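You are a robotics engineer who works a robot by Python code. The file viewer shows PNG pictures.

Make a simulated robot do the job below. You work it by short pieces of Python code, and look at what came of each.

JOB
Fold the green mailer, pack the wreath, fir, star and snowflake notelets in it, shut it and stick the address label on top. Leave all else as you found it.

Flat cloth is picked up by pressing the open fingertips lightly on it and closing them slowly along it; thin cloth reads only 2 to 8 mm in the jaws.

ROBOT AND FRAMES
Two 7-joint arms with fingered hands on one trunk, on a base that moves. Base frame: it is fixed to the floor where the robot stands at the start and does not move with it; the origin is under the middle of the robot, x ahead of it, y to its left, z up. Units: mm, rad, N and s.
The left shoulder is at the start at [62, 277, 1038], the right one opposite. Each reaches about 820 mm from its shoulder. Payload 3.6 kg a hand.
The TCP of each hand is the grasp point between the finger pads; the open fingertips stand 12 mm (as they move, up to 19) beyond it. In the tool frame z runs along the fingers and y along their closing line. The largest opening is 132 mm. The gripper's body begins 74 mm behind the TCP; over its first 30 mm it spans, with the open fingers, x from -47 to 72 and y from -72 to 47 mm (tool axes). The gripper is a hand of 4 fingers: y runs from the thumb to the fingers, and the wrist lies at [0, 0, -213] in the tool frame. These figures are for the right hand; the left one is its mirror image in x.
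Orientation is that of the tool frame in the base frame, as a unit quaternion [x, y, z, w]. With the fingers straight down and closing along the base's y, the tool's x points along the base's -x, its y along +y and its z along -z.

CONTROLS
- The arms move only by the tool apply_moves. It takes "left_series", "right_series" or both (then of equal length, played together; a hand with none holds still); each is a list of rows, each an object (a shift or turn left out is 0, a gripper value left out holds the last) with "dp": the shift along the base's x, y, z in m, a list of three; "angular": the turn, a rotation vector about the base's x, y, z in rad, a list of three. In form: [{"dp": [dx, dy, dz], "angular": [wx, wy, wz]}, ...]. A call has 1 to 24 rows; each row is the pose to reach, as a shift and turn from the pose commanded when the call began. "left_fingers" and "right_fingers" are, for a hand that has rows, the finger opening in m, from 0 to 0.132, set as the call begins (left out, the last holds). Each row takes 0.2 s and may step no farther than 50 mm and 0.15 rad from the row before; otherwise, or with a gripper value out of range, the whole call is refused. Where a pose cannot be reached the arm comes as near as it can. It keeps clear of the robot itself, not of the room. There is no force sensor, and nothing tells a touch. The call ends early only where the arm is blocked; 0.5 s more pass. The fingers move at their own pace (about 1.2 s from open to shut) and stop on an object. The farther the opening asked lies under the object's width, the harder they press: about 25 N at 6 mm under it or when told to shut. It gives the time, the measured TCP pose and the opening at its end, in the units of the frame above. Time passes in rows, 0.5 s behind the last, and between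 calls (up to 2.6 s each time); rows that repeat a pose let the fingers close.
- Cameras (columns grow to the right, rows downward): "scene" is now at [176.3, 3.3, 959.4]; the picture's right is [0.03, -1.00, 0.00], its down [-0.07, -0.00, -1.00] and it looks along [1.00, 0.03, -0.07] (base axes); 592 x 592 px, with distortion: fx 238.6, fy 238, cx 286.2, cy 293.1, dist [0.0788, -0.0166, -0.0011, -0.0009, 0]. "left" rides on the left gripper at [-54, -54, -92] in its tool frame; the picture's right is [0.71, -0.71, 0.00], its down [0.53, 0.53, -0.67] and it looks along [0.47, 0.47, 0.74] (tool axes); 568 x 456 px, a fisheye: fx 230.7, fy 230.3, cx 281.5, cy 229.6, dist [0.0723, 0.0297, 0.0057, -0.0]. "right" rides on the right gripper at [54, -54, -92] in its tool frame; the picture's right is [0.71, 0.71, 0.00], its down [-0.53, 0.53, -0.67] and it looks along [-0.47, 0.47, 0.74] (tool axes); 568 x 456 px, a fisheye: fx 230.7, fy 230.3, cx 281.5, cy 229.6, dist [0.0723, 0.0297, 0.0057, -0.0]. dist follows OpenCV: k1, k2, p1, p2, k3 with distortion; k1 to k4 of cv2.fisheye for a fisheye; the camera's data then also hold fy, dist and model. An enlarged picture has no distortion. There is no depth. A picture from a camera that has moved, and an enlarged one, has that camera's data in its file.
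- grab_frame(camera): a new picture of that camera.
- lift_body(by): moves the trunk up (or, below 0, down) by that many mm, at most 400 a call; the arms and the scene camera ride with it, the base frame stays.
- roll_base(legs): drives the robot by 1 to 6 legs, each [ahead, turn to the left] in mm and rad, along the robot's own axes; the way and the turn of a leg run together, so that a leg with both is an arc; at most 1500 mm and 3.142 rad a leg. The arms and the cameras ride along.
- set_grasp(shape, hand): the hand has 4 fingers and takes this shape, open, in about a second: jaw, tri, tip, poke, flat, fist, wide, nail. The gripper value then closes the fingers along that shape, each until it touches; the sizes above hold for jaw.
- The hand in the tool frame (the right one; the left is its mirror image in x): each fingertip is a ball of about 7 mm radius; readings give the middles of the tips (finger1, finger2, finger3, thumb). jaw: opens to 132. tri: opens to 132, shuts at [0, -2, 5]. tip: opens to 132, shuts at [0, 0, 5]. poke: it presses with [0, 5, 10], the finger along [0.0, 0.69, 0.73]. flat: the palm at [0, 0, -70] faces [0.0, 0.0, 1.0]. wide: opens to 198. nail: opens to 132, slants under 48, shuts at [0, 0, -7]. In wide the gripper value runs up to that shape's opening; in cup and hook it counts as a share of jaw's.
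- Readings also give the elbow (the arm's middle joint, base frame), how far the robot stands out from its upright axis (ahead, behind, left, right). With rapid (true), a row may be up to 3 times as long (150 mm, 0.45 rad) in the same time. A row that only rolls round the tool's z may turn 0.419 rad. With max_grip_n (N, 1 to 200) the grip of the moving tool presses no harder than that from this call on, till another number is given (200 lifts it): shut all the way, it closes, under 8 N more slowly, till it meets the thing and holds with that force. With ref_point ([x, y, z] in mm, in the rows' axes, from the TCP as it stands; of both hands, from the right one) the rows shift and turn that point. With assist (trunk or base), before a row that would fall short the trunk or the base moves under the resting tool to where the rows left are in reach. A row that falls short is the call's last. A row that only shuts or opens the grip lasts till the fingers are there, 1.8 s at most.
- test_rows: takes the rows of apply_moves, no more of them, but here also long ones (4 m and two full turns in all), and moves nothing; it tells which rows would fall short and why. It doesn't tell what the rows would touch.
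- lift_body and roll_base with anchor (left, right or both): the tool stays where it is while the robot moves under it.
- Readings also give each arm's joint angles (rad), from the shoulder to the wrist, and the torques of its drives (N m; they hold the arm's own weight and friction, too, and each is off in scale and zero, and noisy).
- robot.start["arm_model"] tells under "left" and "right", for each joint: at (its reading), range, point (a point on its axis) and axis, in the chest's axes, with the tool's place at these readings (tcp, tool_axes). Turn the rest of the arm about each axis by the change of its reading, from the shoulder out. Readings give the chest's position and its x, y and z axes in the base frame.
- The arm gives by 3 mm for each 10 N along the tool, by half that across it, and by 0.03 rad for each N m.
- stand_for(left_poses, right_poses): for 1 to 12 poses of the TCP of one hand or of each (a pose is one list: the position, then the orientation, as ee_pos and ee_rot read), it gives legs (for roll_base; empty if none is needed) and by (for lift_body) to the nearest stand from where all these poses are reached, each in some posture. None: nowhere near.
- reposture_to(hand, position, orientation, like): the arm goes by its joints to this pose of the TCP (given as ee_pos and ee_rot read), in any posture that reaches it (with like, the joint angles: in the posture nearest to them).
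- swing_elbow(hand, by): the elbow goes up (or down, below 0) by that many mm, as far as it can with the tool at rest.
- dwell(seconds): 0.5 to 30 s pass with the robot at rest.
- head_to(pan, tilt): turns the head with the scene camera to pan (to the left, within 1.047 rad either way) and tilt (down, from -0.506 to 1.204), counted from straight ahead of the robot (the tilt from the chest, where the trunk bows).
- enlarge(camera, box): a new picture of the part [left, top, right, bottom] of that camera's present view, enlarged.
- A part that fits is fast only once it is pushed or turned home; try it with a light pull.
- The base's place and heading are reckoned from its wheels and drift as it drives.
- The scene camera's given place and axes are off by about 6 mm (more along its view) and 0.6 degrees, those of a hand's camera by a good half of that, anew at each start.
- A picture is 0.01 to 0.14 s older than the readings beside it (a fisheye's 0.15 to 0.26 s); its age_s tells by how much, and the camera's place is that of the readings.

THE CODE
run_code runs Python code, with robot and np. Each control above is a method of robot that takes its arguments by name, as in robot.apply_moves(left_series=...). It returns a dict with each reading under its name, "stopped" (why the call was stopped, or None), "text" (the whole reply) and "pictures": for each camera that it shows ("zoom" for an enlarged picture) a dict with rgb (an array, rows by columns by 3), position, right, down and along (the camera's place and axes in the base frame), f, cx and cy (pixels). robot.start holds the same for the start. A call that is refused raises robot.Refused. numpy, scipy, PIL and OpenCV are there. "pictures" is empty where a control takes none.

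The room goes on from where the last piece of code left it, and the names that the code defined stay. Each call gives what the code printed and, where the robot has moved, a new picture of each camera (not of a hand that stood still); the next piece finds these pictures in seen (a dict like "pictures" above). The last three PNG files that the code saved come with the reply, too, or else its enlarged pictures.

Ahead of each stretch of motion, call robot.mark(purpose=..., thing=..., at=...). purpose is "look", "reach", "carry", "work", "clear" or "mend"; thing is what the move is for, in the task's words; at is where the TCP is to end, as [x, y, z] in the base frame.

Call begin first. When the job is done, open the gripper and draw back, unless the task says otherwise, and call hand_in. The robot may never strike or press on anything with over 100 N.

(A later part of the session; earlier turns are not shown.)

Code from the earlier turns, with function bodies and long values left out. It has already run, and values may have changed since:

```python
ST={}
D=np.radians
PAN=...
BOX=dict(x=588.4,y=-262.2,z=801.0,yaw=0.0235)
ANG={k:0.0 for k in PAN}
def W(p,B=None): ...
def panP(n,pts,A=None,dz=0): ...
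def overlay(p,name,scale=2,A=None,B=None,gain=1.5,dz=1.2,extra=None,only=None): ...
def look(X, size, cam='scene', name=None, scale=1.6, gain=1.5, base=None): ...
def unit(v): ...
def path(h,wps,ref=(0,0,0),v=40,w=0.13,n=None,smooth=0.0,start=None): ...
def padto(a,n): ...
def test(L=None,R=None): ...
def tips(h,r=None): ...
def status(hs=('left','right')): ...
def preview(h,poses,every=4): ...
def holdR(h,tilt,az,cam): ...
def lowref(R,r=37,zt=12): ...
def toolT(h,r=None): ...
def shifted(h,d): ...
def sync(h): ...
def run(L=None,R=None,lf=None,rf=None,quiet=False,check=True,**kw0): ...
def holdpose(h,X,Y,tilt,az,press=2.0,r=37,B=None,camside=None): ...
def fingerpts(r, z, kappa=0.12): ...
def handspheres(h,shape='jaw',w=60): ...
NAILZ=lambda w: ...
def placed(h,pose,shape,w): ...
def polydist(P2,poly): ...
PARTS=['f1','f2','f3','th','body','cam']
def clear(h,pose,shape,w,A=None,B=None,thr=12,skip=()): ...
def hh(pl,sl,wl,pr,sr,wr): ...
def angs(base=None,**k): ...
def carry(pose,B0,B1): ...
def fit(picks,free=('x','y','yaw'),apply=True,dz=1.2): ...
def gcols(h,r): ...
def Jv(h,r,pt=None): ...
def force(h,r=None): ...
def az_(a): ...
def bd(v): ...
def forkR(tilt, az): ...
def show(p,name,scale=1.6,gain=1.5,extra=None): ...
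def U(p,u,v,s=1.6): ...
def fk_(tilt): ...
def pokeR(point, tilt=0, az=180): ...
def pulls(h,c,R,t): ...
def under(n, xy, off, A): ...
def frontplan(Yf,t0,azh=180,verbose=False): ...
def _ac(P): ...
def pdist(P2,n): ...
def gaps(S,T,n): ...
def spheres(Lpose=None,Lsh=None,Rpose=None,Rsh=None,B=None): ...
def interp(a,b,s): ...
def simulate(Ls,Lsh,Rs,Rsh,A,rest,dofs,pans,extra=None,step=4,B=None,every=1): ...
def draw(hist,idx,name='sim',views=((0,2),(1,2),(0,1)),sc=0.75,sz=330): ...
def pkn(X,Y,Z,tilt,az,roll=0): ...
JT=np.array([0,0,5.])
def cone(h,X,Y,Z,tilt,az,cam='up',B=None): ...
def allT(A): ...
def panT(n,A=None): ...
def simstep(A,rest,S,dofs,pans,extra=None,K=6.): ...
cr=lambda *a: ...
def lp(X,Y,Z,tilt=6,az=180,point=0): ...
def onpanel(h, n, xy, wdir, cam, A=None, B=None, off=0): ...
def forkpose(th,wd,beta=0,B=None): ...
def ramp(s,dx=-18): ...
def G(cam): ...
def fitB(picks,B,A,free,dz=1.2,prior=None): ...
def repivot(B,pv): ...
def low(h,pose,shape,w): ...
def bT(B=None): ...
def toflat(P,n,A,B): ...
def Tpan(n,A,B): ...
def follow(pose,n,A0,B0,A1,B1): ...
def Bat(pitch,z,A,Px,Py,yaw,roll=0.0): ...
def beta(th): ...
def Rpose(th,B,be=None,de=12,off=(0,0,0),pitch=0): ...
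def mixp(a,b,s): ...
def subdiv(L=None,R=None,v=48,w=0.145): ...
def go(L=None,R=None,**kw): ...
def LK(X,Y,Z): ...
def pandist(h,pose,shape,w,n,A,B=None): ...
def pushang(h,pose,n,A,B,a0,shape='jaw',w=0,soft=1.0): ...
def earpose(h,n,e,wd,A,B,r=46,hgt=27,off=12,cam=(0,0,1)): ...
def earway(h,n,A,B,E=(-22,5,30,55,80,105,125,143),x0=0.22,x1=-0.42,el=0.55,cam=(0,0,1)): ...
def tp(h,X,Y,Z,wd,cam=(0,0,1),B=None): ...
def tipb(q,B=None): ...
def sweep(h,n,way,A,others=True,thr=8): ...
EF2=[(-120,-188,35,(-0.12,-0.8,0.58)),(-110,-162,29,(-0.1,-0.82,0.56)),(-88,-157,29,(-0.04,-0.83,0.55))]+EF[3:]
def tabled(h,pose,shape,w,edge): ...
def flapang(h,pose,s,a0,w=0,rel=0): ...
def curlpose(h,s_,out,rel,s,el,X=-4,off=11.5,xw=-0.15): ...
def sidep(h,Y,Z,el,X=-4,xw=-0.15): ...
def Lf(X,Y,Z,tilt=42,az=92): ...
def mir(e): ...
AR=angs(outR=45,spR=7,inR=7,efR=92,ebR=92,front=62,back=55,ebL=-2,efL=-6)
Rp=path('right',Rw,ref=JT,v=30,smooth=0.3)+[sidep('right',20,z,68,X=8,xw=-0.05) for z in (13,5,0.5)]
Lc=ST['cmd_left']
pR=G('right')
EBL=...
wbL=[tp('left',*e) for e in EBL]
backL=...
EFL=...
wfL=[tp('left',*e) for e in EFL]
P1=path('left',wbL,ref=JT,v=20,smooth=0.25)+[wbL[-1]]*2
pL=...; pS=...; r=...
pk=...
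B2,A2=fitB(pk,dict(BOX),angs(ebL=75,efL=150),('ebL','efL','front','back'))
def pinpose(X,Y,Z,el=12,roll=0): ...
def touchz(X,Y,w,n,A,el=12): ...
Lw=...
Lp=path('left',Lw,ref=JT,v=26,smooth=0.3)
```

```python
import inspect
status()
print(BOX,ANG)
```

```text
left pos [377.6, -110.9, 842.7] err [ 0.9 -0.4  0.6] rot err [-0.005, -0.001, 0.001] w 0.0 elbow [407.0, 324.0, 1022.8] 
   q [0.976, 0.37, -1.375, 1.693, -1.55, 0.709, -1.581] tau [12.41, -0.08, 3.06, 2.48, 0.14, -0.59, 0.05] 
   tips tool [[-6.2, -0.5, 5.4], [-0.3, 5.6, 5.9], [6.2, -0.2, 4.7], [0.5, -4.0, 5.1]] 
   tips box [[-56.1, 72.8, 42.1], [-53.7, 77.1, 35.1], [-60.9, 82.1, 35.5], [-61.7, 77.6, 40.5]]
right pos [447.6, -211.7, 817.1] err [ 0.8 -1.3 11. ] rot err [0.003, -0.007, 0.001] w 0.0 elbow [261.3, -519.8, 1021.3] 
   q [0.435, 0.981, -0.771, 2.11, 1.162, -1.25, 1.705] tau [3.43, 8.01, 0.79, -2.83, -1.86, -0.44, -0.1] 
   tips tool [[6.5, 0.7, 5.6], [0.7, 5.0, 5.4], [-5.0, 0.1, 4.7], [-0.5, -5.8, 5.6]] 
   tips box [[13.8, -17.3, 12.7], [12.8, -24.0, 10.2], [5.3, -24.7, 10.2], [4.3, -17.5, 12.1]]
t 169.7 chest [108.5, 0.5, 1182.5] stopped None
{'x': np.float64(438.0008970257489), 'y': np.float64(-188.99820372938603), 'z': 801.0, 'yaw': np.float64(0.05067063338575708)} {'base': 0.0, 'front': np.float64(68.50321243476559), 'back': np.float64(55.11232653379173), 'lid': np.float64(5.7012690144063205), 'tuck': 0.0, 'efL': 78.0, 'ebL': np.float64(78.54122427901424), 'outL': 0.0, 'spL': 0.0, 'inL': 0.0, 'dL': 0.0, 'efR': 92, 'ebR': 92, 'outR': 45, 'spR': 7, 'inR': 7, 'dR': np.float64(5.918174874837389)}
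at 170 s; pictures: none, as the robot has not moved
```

```python
print({k:(v[:3], np.round(v[3],1).tolist()) for k,v in PAN.items()})
p=look(W([20,0,30]),260,'scene','s1',1.6,1.5)
pl=G('left'); pr=G('right')
show(pl,'l1') if 'show' in globals() else None
show(pr,'r1')
```

```text
{'base': ((None, None, None), [[-72, 113], [72, 113], [72, -113], [-72, -113]]), 'front': (('base', (-72, 0), (0, 1, 0)), [[-72.0, 110.5], [-135.7, 110.5], [-135.7, 11.0], [-125.0, 0.0], [-135.7, -11.0], [-135.7, -110.5], [-72.0, -110.5]]), 'back': (('base', (72, 0), (0, -1, 0)), [[72.0, 110.5], [137.4, 110.5], [137.4, -110.5], [72.0, -110.5]]), 'lid': (('back', (137.4, 0), (0, -1, 0)), [[137.4, 102.8], [276.0, 102.8], [276.0, -102.8], [137.4, -102.8]]), 'tuck': (('lid', (276, 0), (0, -1, 0)), [[276, 98], [310, 98], [328, 91], [335, 74], [335, -74], [328, -91], [310, -98], [276, -98]]), 'efL': (('front', (0, 110.5), (1, 0, 0)), [[-74.0, 110.5], [-74.0, 173.0], [-78.0, 177.0], [-118.4, 177.0], [-131.0, 151.5], [-133.5, 110.5]]), 'ebL': (('back', (0, 110.5), (1, 0, 0)), [[74.0, 110.5], [74.0, 173.0], [78.0, 177.0], [118.4, 177.0], [131.5, 152.0], [134.5, 110.5]]), 'outL': (('base', (0, 113), (1, 0, 0)), [[-72.0, 113.0], [-72.0, 179.0], [72.5, 179.0], [72.5, 113.0]]), 'spL': (('outL', (0, 179), (1, 0, 0)), [[-68, 179], [-68, 185], [68, 185], [68, 179]]), 'inL': (('spL', (0, 185), (1, 0, 0)), [[-68.0, 185.0], [-65.0, 247.7], [-51.0, 247.7], [-50.0, 250.3], [-25.0, 250.3], [-24.0, 247.7], [24.0, 247.7], [25.0, 250.3], [50.0, 250.3], [51.0, 247.7], [65.0, 247.7], [68.0, 185.0]]), 'dL': (('lid', (0, 102.8), (1, 0, 0)), [[138.5, 102.8], [141.0, 116.0], [149.0, 128.7], [171.0, 144.0], [198.0, 158.0], [249.5, 158.0], [268.0, 102.8]]), 'efR': (('front', (0, -110.5), (-1, 0, 0)), [[-74.0, -110.5], [-74.0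, -173.0], [-78.0, -177.0], [-118.4, -177.0], [-131.0, -151.5], [-133.5, -110.5]]), 'ebR': (('back', (0, -110.5), (-1, 0, 0)), [[74.0, -110.5], [74.0, -173.0], [78.0, -177.0], [118.4, -177.0], [131.5, -152.0], [134.5, -110.5]]), 'outR': (('base', (0, -113), (-1, 0, 0)), [[-72.0, -113.0], [-72.0, -179.0], [72.5, -179.0], [72.5, -113.0]]), 'spR': (('outR', (0, -179), (-1, 0, 0)), [[-68, -179], [-68, -185], [68, -185], [68, -179]]), 'inR': (('spR', (0, -185), (-1, 0, 0)), [[-68.0, -185.0], [-65.0, -247.7], [-51.0, -247.7], [-50.0, -250.3], [-25.0, -250.3], [-24.0, -247.7], [24.0, -247.7], [25.0, -250.3], [50.0, -250.3], [51.0, -247.7], [65.0, -247.7], [68.0, -185.0]]), 'dR': (('lid', (0, -102.8), (-1, 0, 0)), [[138.5, -102.8], [141.0, -116.0], [149.0, -128.7], [171.0, -144.0], [198.0, -158.0], [249.5, -158.0], [268.0, -102.8]])}
at 170 s; pictures: s1.png, l1.png, r1.png
```

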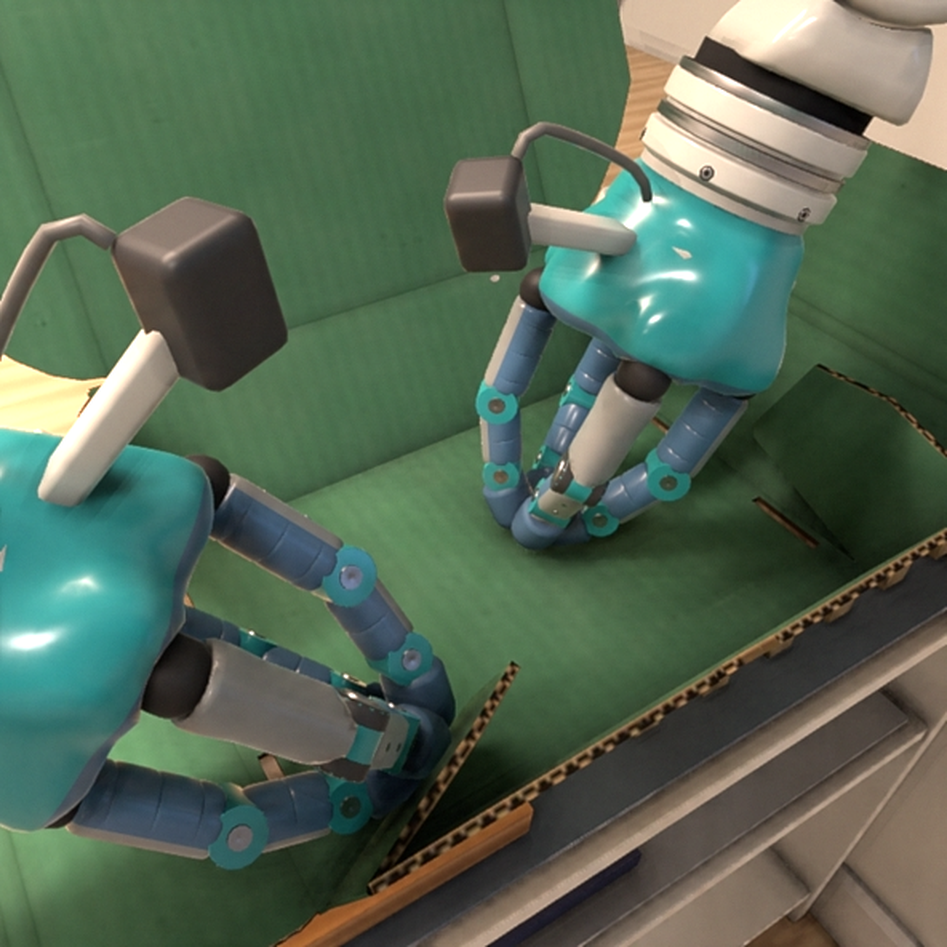

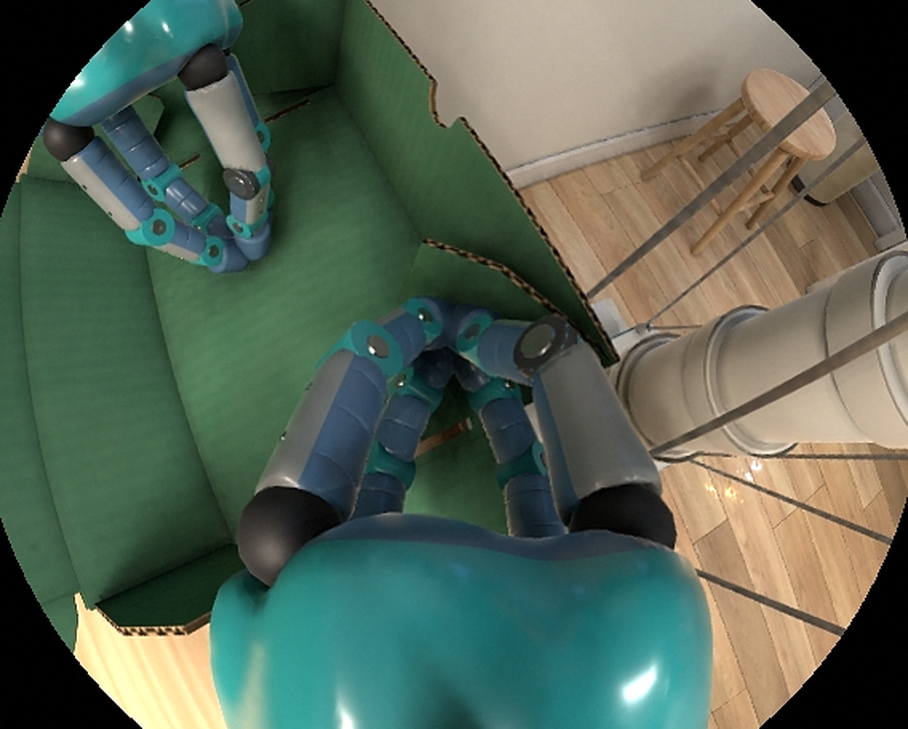

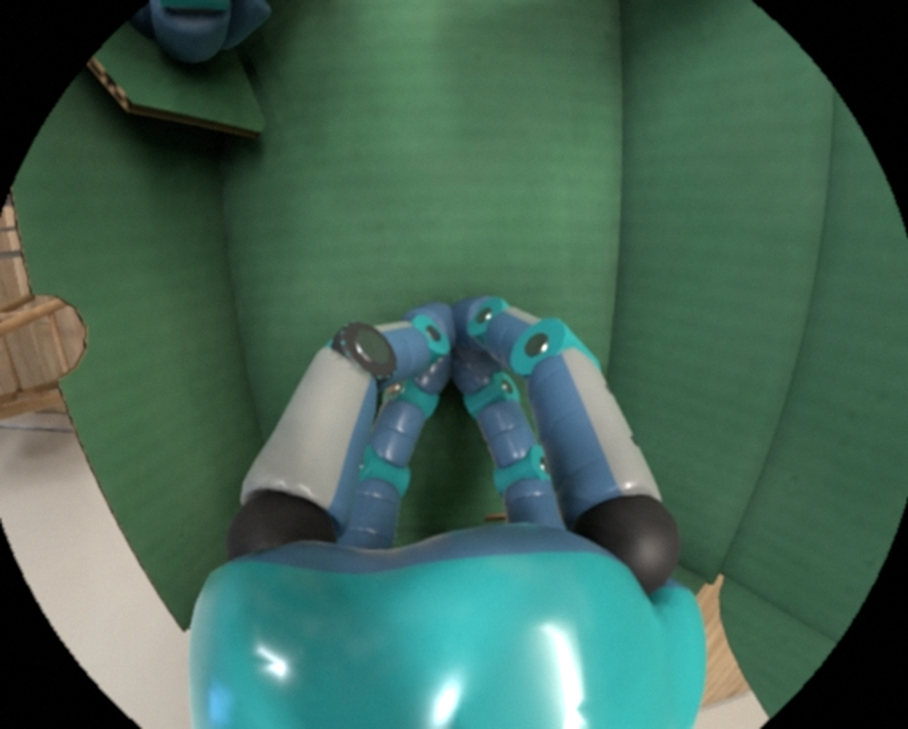

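```python
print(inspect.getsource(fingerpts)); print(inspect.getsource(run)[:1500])
for w in (0,20,40,60,80,106,130): print(w,np.round(fingerpts(w/2+7,5),0).tolist())
print(JT, PARTS)
print([ (tipb(q).round().tolist()) for q in Lp])
def pin2(X,Y,Z,el,roll=-45): return pinpose(X,Y,Z,el,roll)
def tz(fn,w,n,A):
    z=120.
    while z>30 and pandist('left',fn(z),'jaw',w,n,A)[0]>0: z-=0.5
    d=pandist('left',fn(z),'jaw',w,n,A); return z,d[1],d[2].round().tolist()
for el in (20,35,50,65):
  print('el',el)
  for (b,f,X,Y,w) in [(55,66,7,100,125),(68,72,2,96,100),(80,80,0,92,70),(89,89,0,88,60)]:
    A=angs(back=b,front=f,efL=95,ebL=95)
    fn=lambda z: pin2(X,Y,z,el)
    a=tz(fn,w,'ebL',A); c=tz(fn,w,'efL',A)
    print('  ',b,f,w,a,c,{k:v for k,v in clear('left',fn(max(a[0],c[0])),'jaw',w,A=A,thr=8).items() if k[:3] not in('efL','ebL')})
```

```text
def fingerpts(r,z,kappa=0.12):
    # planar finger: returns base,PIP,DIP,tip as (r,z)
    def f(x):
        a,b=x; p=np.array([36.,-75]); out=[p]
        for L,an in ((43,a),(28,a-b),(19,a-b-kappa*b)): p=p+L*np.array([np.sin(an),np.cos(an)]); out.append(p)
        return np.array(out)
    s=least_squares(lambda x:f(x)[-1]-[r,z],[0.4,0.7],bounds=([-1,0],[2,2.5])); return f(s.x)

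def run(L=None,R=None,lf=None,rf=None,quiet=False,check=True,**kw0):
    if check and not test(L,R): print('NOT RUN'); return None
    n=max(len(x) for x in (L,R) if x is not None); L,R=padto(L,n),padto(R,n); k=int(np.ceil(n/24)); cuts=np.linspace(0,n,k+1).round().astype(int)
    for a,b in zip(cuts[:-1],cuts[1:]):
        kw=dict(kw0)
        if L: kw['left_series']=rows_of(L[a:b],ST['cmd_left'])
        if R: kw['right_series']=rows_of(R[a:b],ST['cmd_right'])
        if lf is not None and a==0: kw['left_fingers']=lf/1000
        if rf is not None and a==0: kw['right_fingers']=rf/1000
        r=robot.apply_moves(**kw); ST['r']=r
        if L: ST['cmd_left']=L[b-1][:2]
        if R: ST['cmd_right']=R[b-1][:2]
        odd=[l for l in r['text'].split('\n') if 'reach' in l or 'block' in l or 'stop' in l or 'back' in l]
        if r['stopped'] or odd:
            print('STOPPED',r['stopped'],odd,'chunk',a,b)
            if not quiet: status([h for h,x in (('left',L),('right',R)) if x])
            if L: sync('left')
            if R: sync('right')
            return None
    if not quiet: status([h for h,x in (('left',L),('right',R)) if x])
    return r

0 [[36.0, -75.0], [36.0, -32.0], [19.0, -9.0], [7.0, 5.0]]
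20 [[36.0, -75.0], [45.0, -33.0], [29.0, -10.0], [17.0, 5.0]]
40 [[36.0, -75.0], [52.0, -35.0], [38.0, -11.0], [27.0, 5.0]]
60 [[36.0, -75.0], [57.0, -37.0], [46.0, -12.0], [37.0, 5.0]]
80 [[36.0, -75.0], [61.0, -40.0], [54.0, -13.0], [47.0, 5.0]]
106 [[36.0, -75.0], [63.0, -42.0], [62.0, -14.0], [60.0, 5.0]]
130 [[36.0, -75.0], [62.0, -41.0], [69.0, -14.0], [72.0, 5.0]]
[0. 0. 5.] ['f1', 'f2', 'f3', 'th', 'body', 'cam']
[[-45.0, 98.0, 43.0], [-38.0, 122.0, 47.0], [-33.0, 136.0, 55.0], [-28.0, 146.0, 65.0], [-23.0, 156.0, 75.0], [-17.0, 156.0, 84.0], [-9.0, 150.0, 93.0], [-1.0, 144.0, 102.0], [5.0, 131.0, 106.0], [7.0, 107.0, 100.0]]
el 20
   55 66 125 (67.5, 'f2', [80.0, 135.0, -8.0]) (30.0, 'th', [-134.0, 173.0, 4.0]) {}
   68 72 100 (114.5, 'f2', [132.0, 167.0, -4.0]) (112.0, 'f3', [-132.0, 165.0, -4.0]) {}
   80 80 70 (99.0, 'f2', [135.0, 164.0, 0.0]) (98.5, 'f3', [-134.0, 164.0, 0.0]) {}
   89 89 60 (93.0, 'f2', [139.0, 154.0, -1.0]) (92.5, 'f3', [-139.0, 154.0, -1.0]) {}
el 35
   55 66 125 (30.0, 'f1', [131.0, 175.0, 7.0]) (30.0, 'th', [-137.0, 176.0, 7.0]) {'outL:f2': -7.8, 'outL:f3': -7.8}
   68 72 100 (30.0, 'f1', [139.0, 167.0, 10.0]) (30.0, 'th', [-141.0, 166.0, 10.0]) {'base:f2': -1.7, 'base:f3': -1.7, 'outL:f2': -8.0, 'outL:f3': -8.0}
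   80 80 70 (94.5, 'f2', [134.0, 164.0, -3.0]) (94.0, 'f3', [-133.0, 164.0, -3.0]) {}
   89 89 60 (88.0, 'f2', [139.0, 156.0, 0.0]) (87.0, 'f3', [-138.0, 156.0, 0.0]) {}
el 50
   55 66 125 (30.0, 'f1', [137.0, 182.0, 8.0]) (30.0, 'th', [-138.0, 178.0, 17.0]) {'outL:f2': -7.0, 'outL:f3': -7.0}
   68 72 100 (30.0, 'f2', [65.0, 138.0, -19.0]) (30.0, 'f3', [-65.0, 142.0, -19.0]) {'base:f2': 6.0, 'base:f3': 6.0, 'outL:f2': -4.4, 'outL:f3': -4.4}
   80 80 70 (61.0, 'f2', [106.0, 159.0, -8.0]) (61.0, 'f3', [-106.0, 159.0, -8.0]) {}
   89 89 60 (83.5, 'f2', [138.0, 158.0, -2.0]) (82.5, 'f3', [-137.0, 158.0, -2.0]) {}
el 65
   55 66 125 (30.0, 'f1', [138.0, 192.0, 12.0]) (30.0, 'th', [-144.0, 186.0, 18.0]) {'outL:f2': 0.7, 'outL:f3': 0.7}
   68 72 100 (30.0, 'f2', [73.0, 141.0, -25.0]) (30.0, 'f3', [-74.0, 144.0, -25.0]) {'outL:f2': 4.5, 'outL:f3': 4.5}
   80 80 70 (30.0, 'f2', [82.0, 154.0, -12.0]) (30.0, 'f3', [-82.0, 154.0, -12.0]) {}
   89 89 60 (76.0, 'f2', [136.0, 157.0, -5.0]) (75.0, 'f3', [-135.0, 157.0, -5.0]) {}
at 170 s; pictures: none, as the robot has not moved
```

```python
def pinfor(b,f,eb,ef,s=42,ov=10,el=12):
    A=angs(back=b,front=f,ebL=eb,efL=ef)
    Pb=panP('ebL',[(131.3,110.5+s)],A)[0]; Pf=panP('efL',[(-130.8,110.5+s)],A)[0]
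    X=(Pb[0]+Pf[0])/2; r=(Pb[0]-Pf[0])/2; ws=np.arange(0,133,1.)
    def rc(w):
        F=fingerpts(w/2+7,5); return np.interp(5-ov,F[:,1],F[:,0])
    w=np.interp(r,[rc(x) for x in ws[::6]],ws[::6]); Y=(Pb[1]+Pf[1])/2-ov
    zb=touchz(X,Y,w,'ebL',A,el); zf=touchz(X,Y,w,'efL',A,el)
    z=max(zb[0],zf[0]); c={k:v for k,v in clear('left',pinpose(X,Y,z,el),'jaw',w,A=A,thr=9).items()}
    print((b,f,eb,ef),'X %.1f Y %.1f w %.0f'%(X,Y,w),'zb',zb[0],zb[1][1],'zf',zf[0],zf[1][1],c)
    return X,Y,z,w
for e in [(55,67,79,83),(65,73,90,92),(75,79,100,100),(85,85,110,110),(90,90,110,110)]: pinfor(*e)
A0=angs(efL=83)
for q,w in zip(Lp,[0,0,0,20,40,60,80,100,120,120]): print(tipb(q).round(),w,clear('left',q,'jaw',w,A=A0,thr=10),hh(q,'jaw',w,ST['cmd_right'],'jaw',0))
```

```text
(55, 67, 79, 83) X 7.8 Y 107.1 w 114 zb 78.0 f2 zf 77.0 th {'base:f3': 8.5, 'efL:th': 1.0, 'ebL:f2': -0.3, 'outL:f3': 6.8}
(65, 73, 90, 92) X 5.0 Y 99.8 w 88 zb 77.5 f2 zf 74.5 th {'efL:f3': 7.0, 'efL:th': 2.5, 'ebL:f2': -0.2, 'ebL:f3': 2.3}
(75, 79, 100, 100) X 2.4 Y 93.2 w 66 zb 74.0 f2 zf 71.5 th {'efL:f3': 5.9, 'efL:th': 2.0, 'ebL:f2': -0.4, 'ebL:f3': 2.6}
(85, 85, 110, 110) X 0.0 Y 86.1 w 49 zb 69.0 f2 zf 68.0 th {'efL:f3': 5.0, 'efL:th': 0.5, 'ebL:f2': -0.1, 'ebL:f3': 5.0}
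(90, 90, 110, 110) X 0.0 Y 86.1 w 36 zb 65.5 f2 zf 65.0 th {'efL:f3': 1.7, 'efL:th': 0.2, 'ebL:f2': -0.4, 'ebL:f3': 1.7}
[-45.  98.  43.] 0 {'efL:f2': -6.6, 'efL:f3': -7.6, 'efL:th': -4.5} (68.3, 'f1', 'cam')
[-38. 122.  47.] 0 {'efL:f1': -8.5, 'efL:f2': -2.9, 'efL:f3': 1.3, 'efL:th': -4.3} (89.8, 'f1', 'cam')
[-33. 136.  55.] 0 {'efL:f1': 5.1, 'efL:th': 9.2} (103.7, 'f1', 'cam')
[-28. 146.  65.] 20 {} (105.2, 'f1', 'cam')
[-23. 156.  75.] 40 {} (105.1, 'f1', 'cam')
[-17. 156.  84.] 60 {} (98.4, 'f1', 'cam')
[ -9. 150.  93.] 80 {} (90.5, 'f1', 'cam')
[ -1. 144. 102.] 100 {} (88.0, 'f1', 'cam')
[  5. 131. 106.] 120 {} (80.9, 'f1', 'cam')
[  7. 107. 100.] 120 {'ebL:f3': 7.5} (56.5, 'f1', 'cam')
at 170 s; pictures: none, as the robot has not moved
```

```python
robot.mark(purpose='reach',thing='left ears of the mailer',at=pinpose(7,125,98)[0].tolist())
Lq=Lp[3:8]+[pinpose(5,134,103),pinpose(7,125,98)]
r=go(L=Lp[:3],quiet=True)
if r: r=go(L=Lq,lf=114)
ps=look(W([10,60,40]),260,'scene',None); pl=G('left')
A1=angs(efL=83)
overlay(ps,'s1',1.6,A=A1,gain=1.5,only=['front','back','efL','ebL','base','outL']); overlay(pl,'l1',2,A=A1,gain=1.3,only=['front','back','efL','ebL','efR','ebR','base','outR','inR'])
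```

```text
3 rows: every row is in reach
7 rows: every row is in reach
left pos [438.9, -61.1, 902.6] err [ 0.5 -2.2  2.6] rot err [-0.003, 0.0, 0.002] w 113.3 elbow [334.9, 416.0, 980.9] 
   q [0.667, 0.616, -1.192, 1.894, -1.405, 0.258, -2.52] tau [10.61, 1.96, 2.36, 3.5, 0.05, -0.54, 0.07] 
   tips tool [[-64.0, 0.1, 4.9], [-0.3, 63.1, 4.6], [63.9, -0.2, 5.2], [-0.4, -63.8, 4.6]] 
   tips box [[7.5, 109.8, 163.2], [70.5, 123.2, 100.9], [7.1, 135.7, 38.0], [-56.4, 123.0, 101.1]]
t 172.6 chest [108.5, 0.3, 1182.3] stopped None
at 173 s; pictures: scene, left, s1.png, l1.png
```

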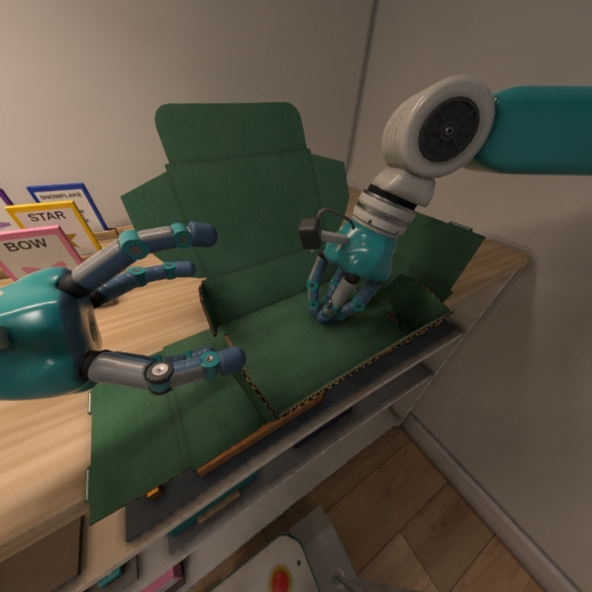

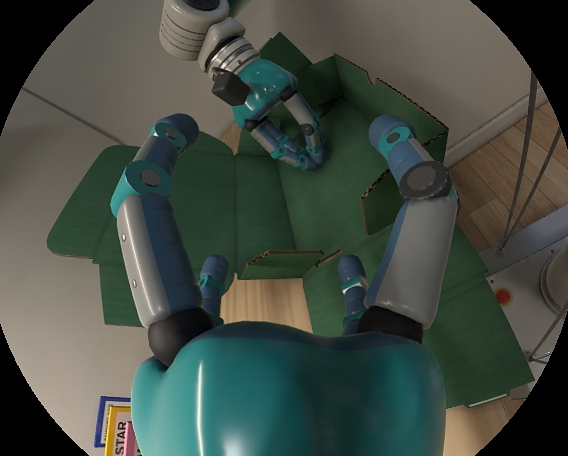

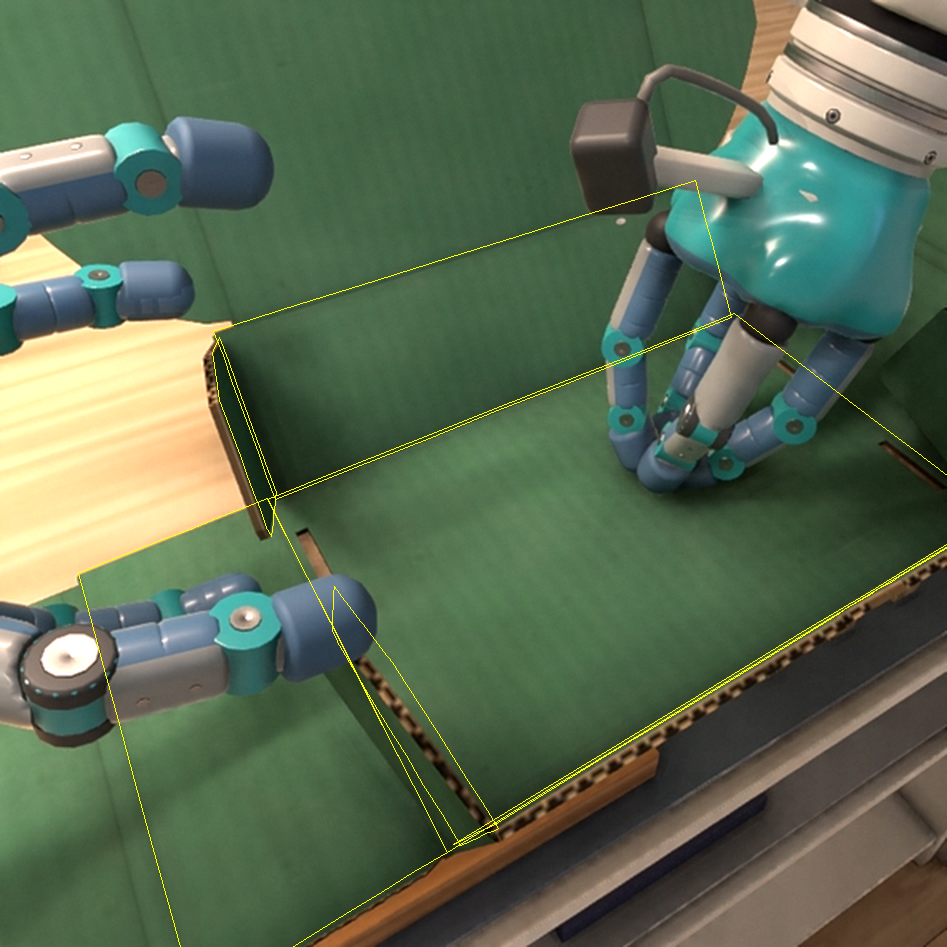

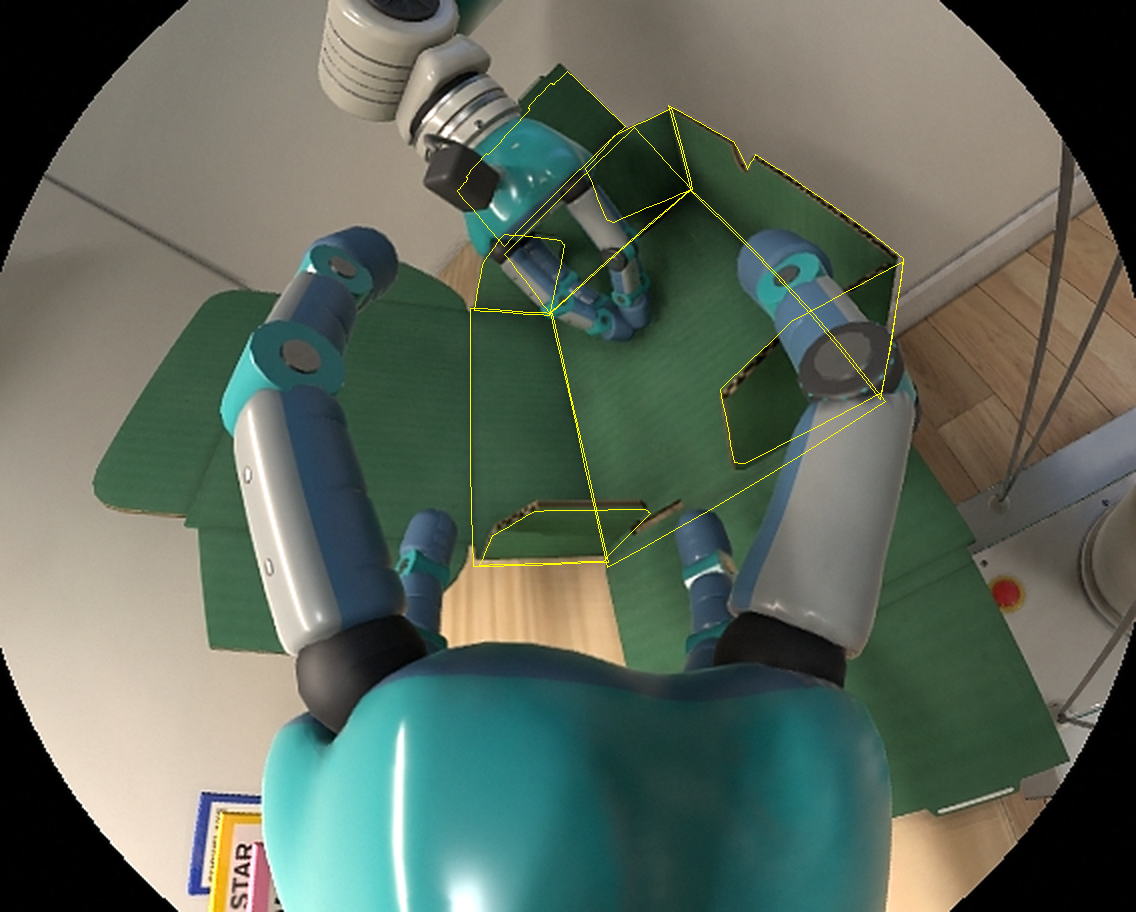

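```python
ANG.update(efL=82.5,ebL=79.5,front=68.0)
print('F0',force('left').round(1))
robot.mark(purpose='work',thing='long walls of the mailer (pull upright by the left ears)',at=pinpose(0,86,64)[0].tolist())
Lq=path('left',[pinpose(7.8,110,90),pinpose(7.8,106,80),pinpose(7.8,106,73)],ref=JT,v=14,smooth=0.4)
for q in Lq: print(tipb(q).round(),clear('left',q,'jaw',114,thr=6))
r=go(L=Lq)
print('F',force('left').round(1),force('right').round(1))
ps=look(W([10,70,40]),230,'scene',None); pl=G('left')
overlay(ps,'s1',1.6,gain=1.5,only=['front','back','efL','ebL','base']); overlay(pl,'l1',2,gain=1.3,only=['front','back','efL','ebL','efR','ebR','base','outR','inR'])
```

```text
F0 [-1.7  8.3  1.7]
[  8. 115.  92.] {}
[  8. 108.  84.] {'ebL:f2': 5.3}
[  8. 106.  73.] {'base:f3': 3.6, 'efL:th': -3.3, 'ebL:f2': -5.2, 'outL:f3': 1.8}
3 rows: every row is in reach
left pos [440.1, -77.3, 878.3] err [-0.1  0.6  3.3] rot err [-0.002, -0.0, 0.001] w 113.3 elbow [323.5, 394.7, 963.2] 
   q [0.618, 0.525, -1.173, 1.794, -1.372, 0.291, -2.63] tau [9.79, 1.66, 1.5, 2.76, 0.07, -0.24, 0.12] 
   tips tool [[-64.0, 0.1, 4.9], [-0.3, 63.1, 4.6], [63.9, -0.2, 5.2], [-0.4, -63.8, 4.6]] 
   tips box [[7.8, 93.5, 138.9], [70.9, 106.9, 76.7], [7.6, 119.5, 13.7], [-56.0, 106.8, 76.7]]
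t 173.6 chest [108.3, 0.4, 1182.4] stopped None
F [-1.6  7.6  4. ] [-7.3 -2.4 24.6]
at 174 s; pictures: scene, left, s1.png, l1.png
```

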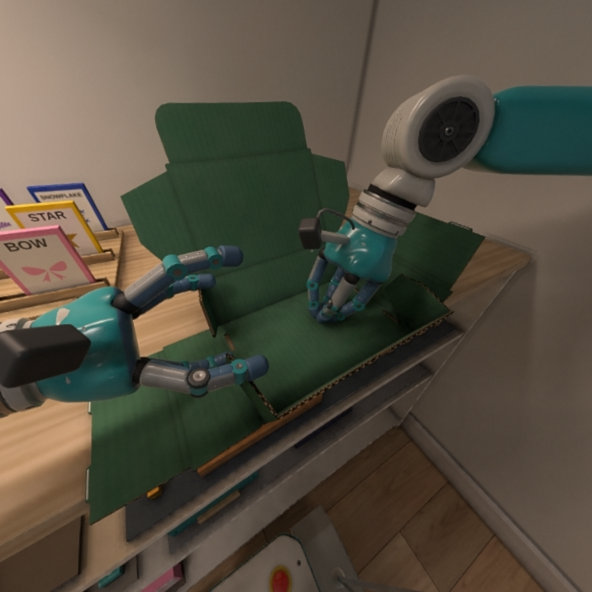

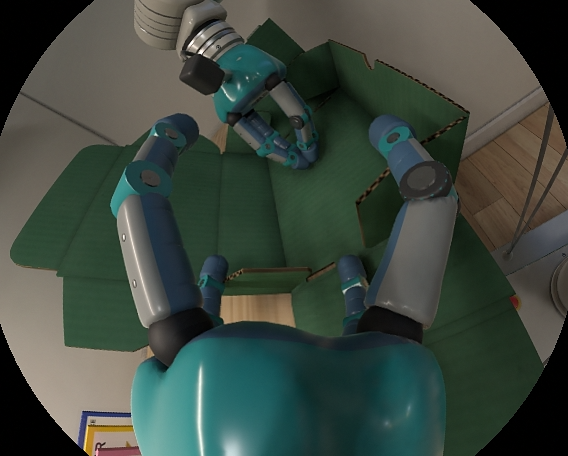

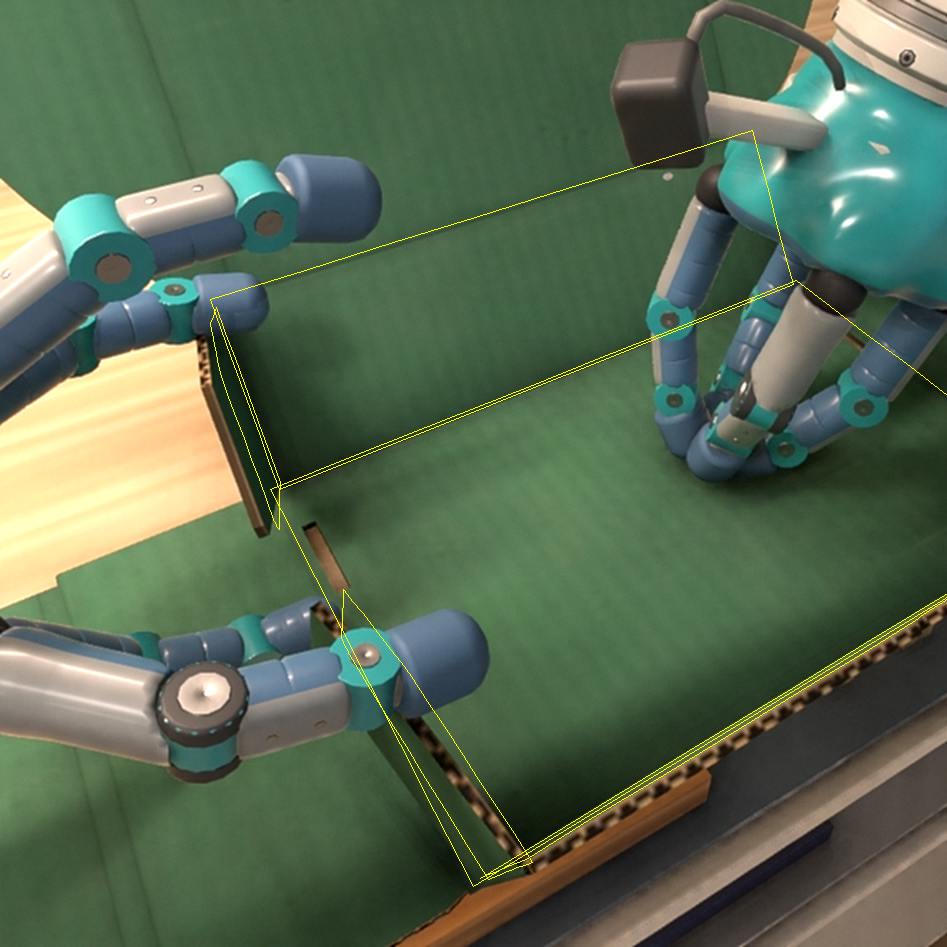

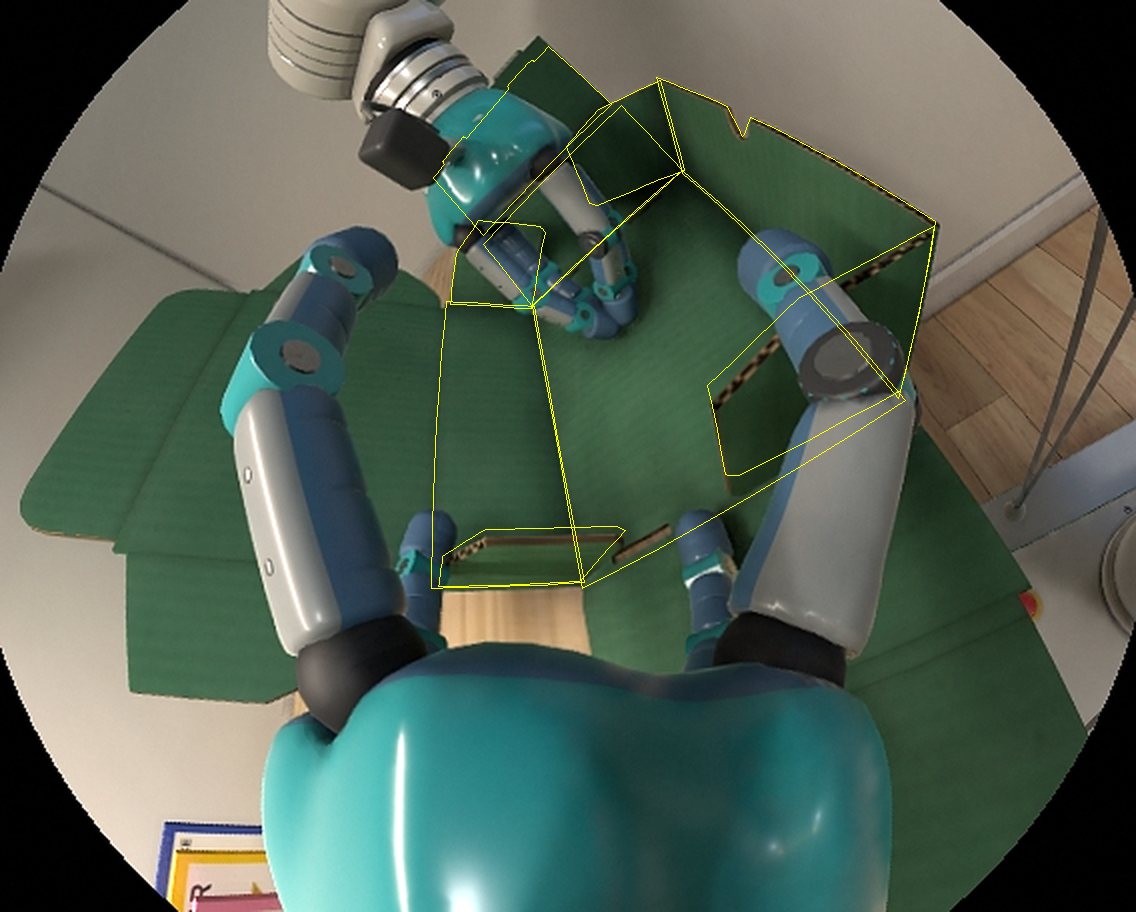

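```python
r=go(L=path('left',[pinpose(7.8,98,68,8)],ref=JT,n=2))
print('F',force('left').round(1))
ps=look(W([10,70,40]),230,'scene',None); pl=G('left')
A1=angs(efL=90,ebL=87)
overlay(ps,'s1',1.6,A=A1,gain=1.5,only=['front','back','efL','ebL','base']); overlay(pl,'l1',2,A=A1,gain=1.3,only=['front','back','efL','ebL','efR','ebR','base','outR','inR'])
```

```text
2 rows: every row is in reach
left pos [440.6, -85.9, 874.7] err [ 0.  -0.1  5. ] rot err [-0.001, -0.002, 0.003] w 114.5 elbow [296.4, 378.5, 933.7] 
   q [0.508, 0.443, -1.061, 1.724, -1.257, 0.386, -2.85] tau [6.34, 1.77, -0.95, 0.36, -0.26, 0.59, 0.08] 
   tips tool [[-64.0, 0.1, 4.9], [0.0, 64.4, 5.8], [63.9, -0.2, 5.2], [-0.9, -63.0, 4.9]] 
   tips box [[7.9, 89.2, 136.4], [72.2, 97.3, 73.0], [7.7, 106.5, 9.7], [-55.2, 97.6, 73.8]]
t 174.5 chest [108.1, 0.5, 1182.4] stopped None
F [ 0.3  7.  10.4]
at 174 s; pictures: scene, left, s1.png, l1.png
```

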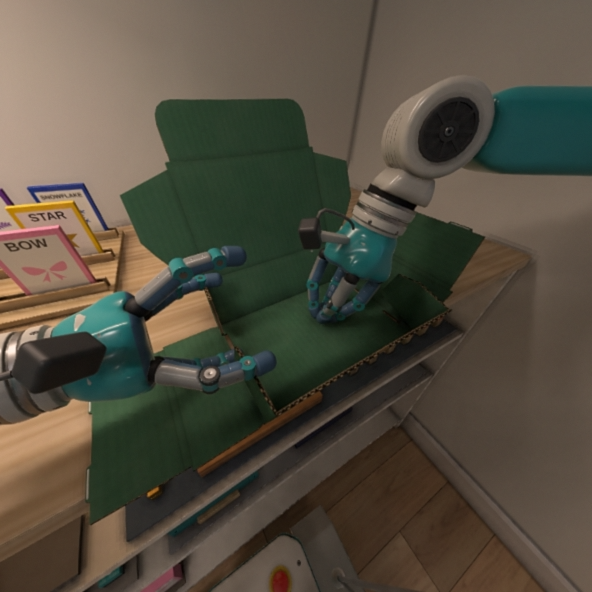

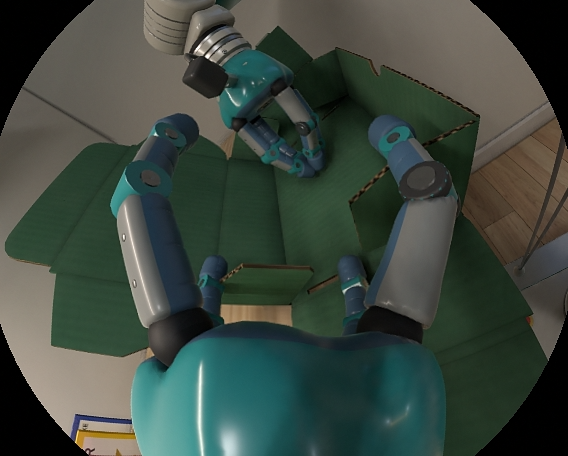

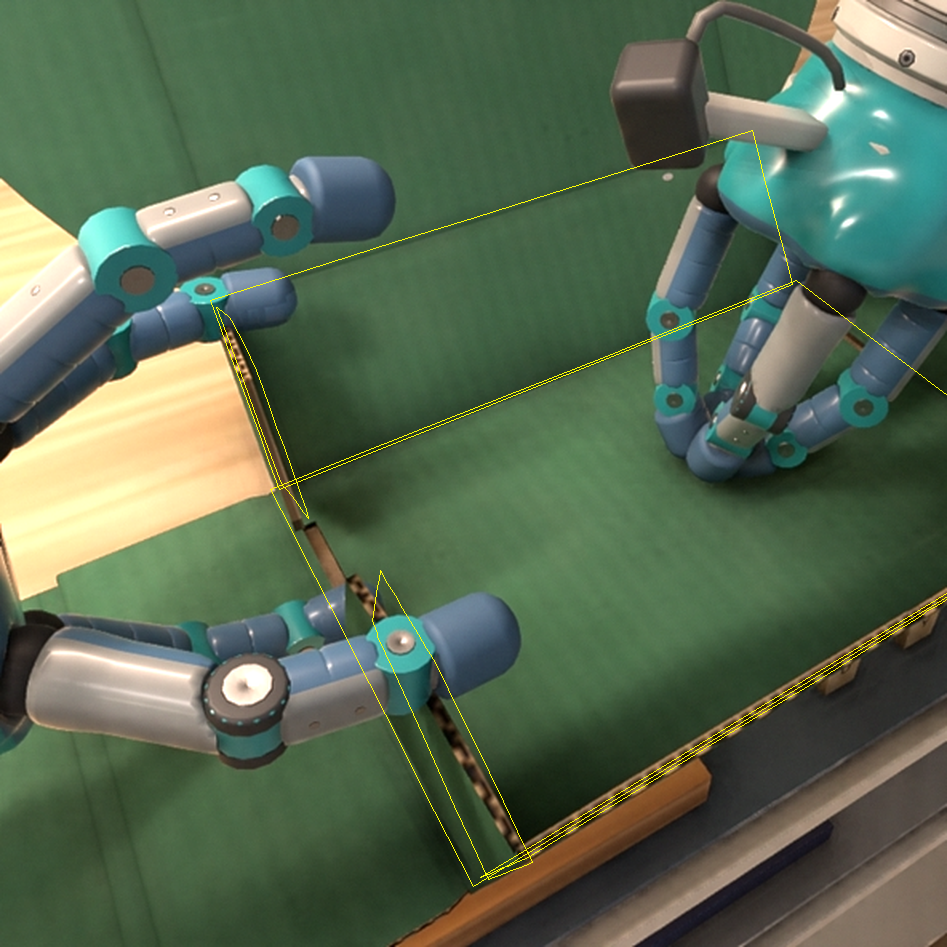

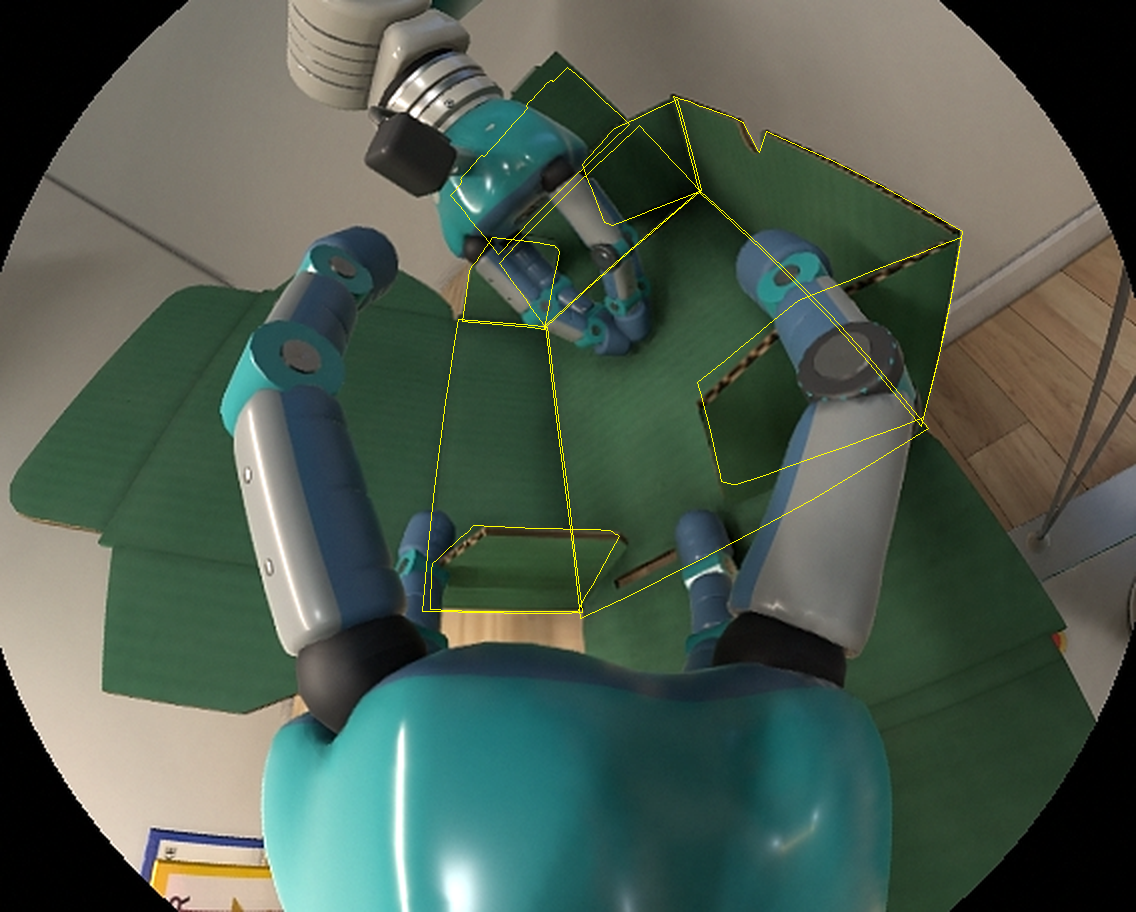

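```python
r=go(L=path('left',[pinpose(5,92,65,9)],ref=JT,n=1),lf=90)
print('F',force('left').round(1))
ps=look(W([10,70,40]),230,'scene',None); pl=G('left')
A1=angs(efL=93,ebL=93,back=66,front=76)
overlay(ps,'s1',1.6,A=A1,gain=1.5,only=['front','back','efL','ebL','base']); overlay(pl,'l1',2,A=A1,gain=1.3,only=['front','back','efL','ebL','efR','ebR','base','lid'])
```

```text
1 rows: every row is in reach
left pos [438.5, -93.0, 870.8] err [ 0.4 -1.1  4. ] rot err [0.001, -0.001, -0.007] w 74.4 elbow [303.1, 376.8, 938.7] 
   q [0.534, 0.442, -1.094, 1.721, -1.286, 0.367, -2.81] tau [8.43, 1.26, 1.65, 1.56, -0.12, -0.36, 0.0] 
   tips tool [[-27.7, 0.0, 4.1], [-0.4, 30.7, 3.8], [30.2, 0.0, 4.3], [-0.2, -37.0, 5.1]] 
   tips box [[5.3, 87.4, 96.5], [36.0, 91.8, 69.6], [5.4, 96.4, 39.3], [-31.7, 91.0, 69.1]]
t 175.2 chest [107.9, 0.4, 1182.3] stopped None
F [-3.   7.5  6. ]
at 177 s; pictures: scene, left, s1.png, l1.png
```

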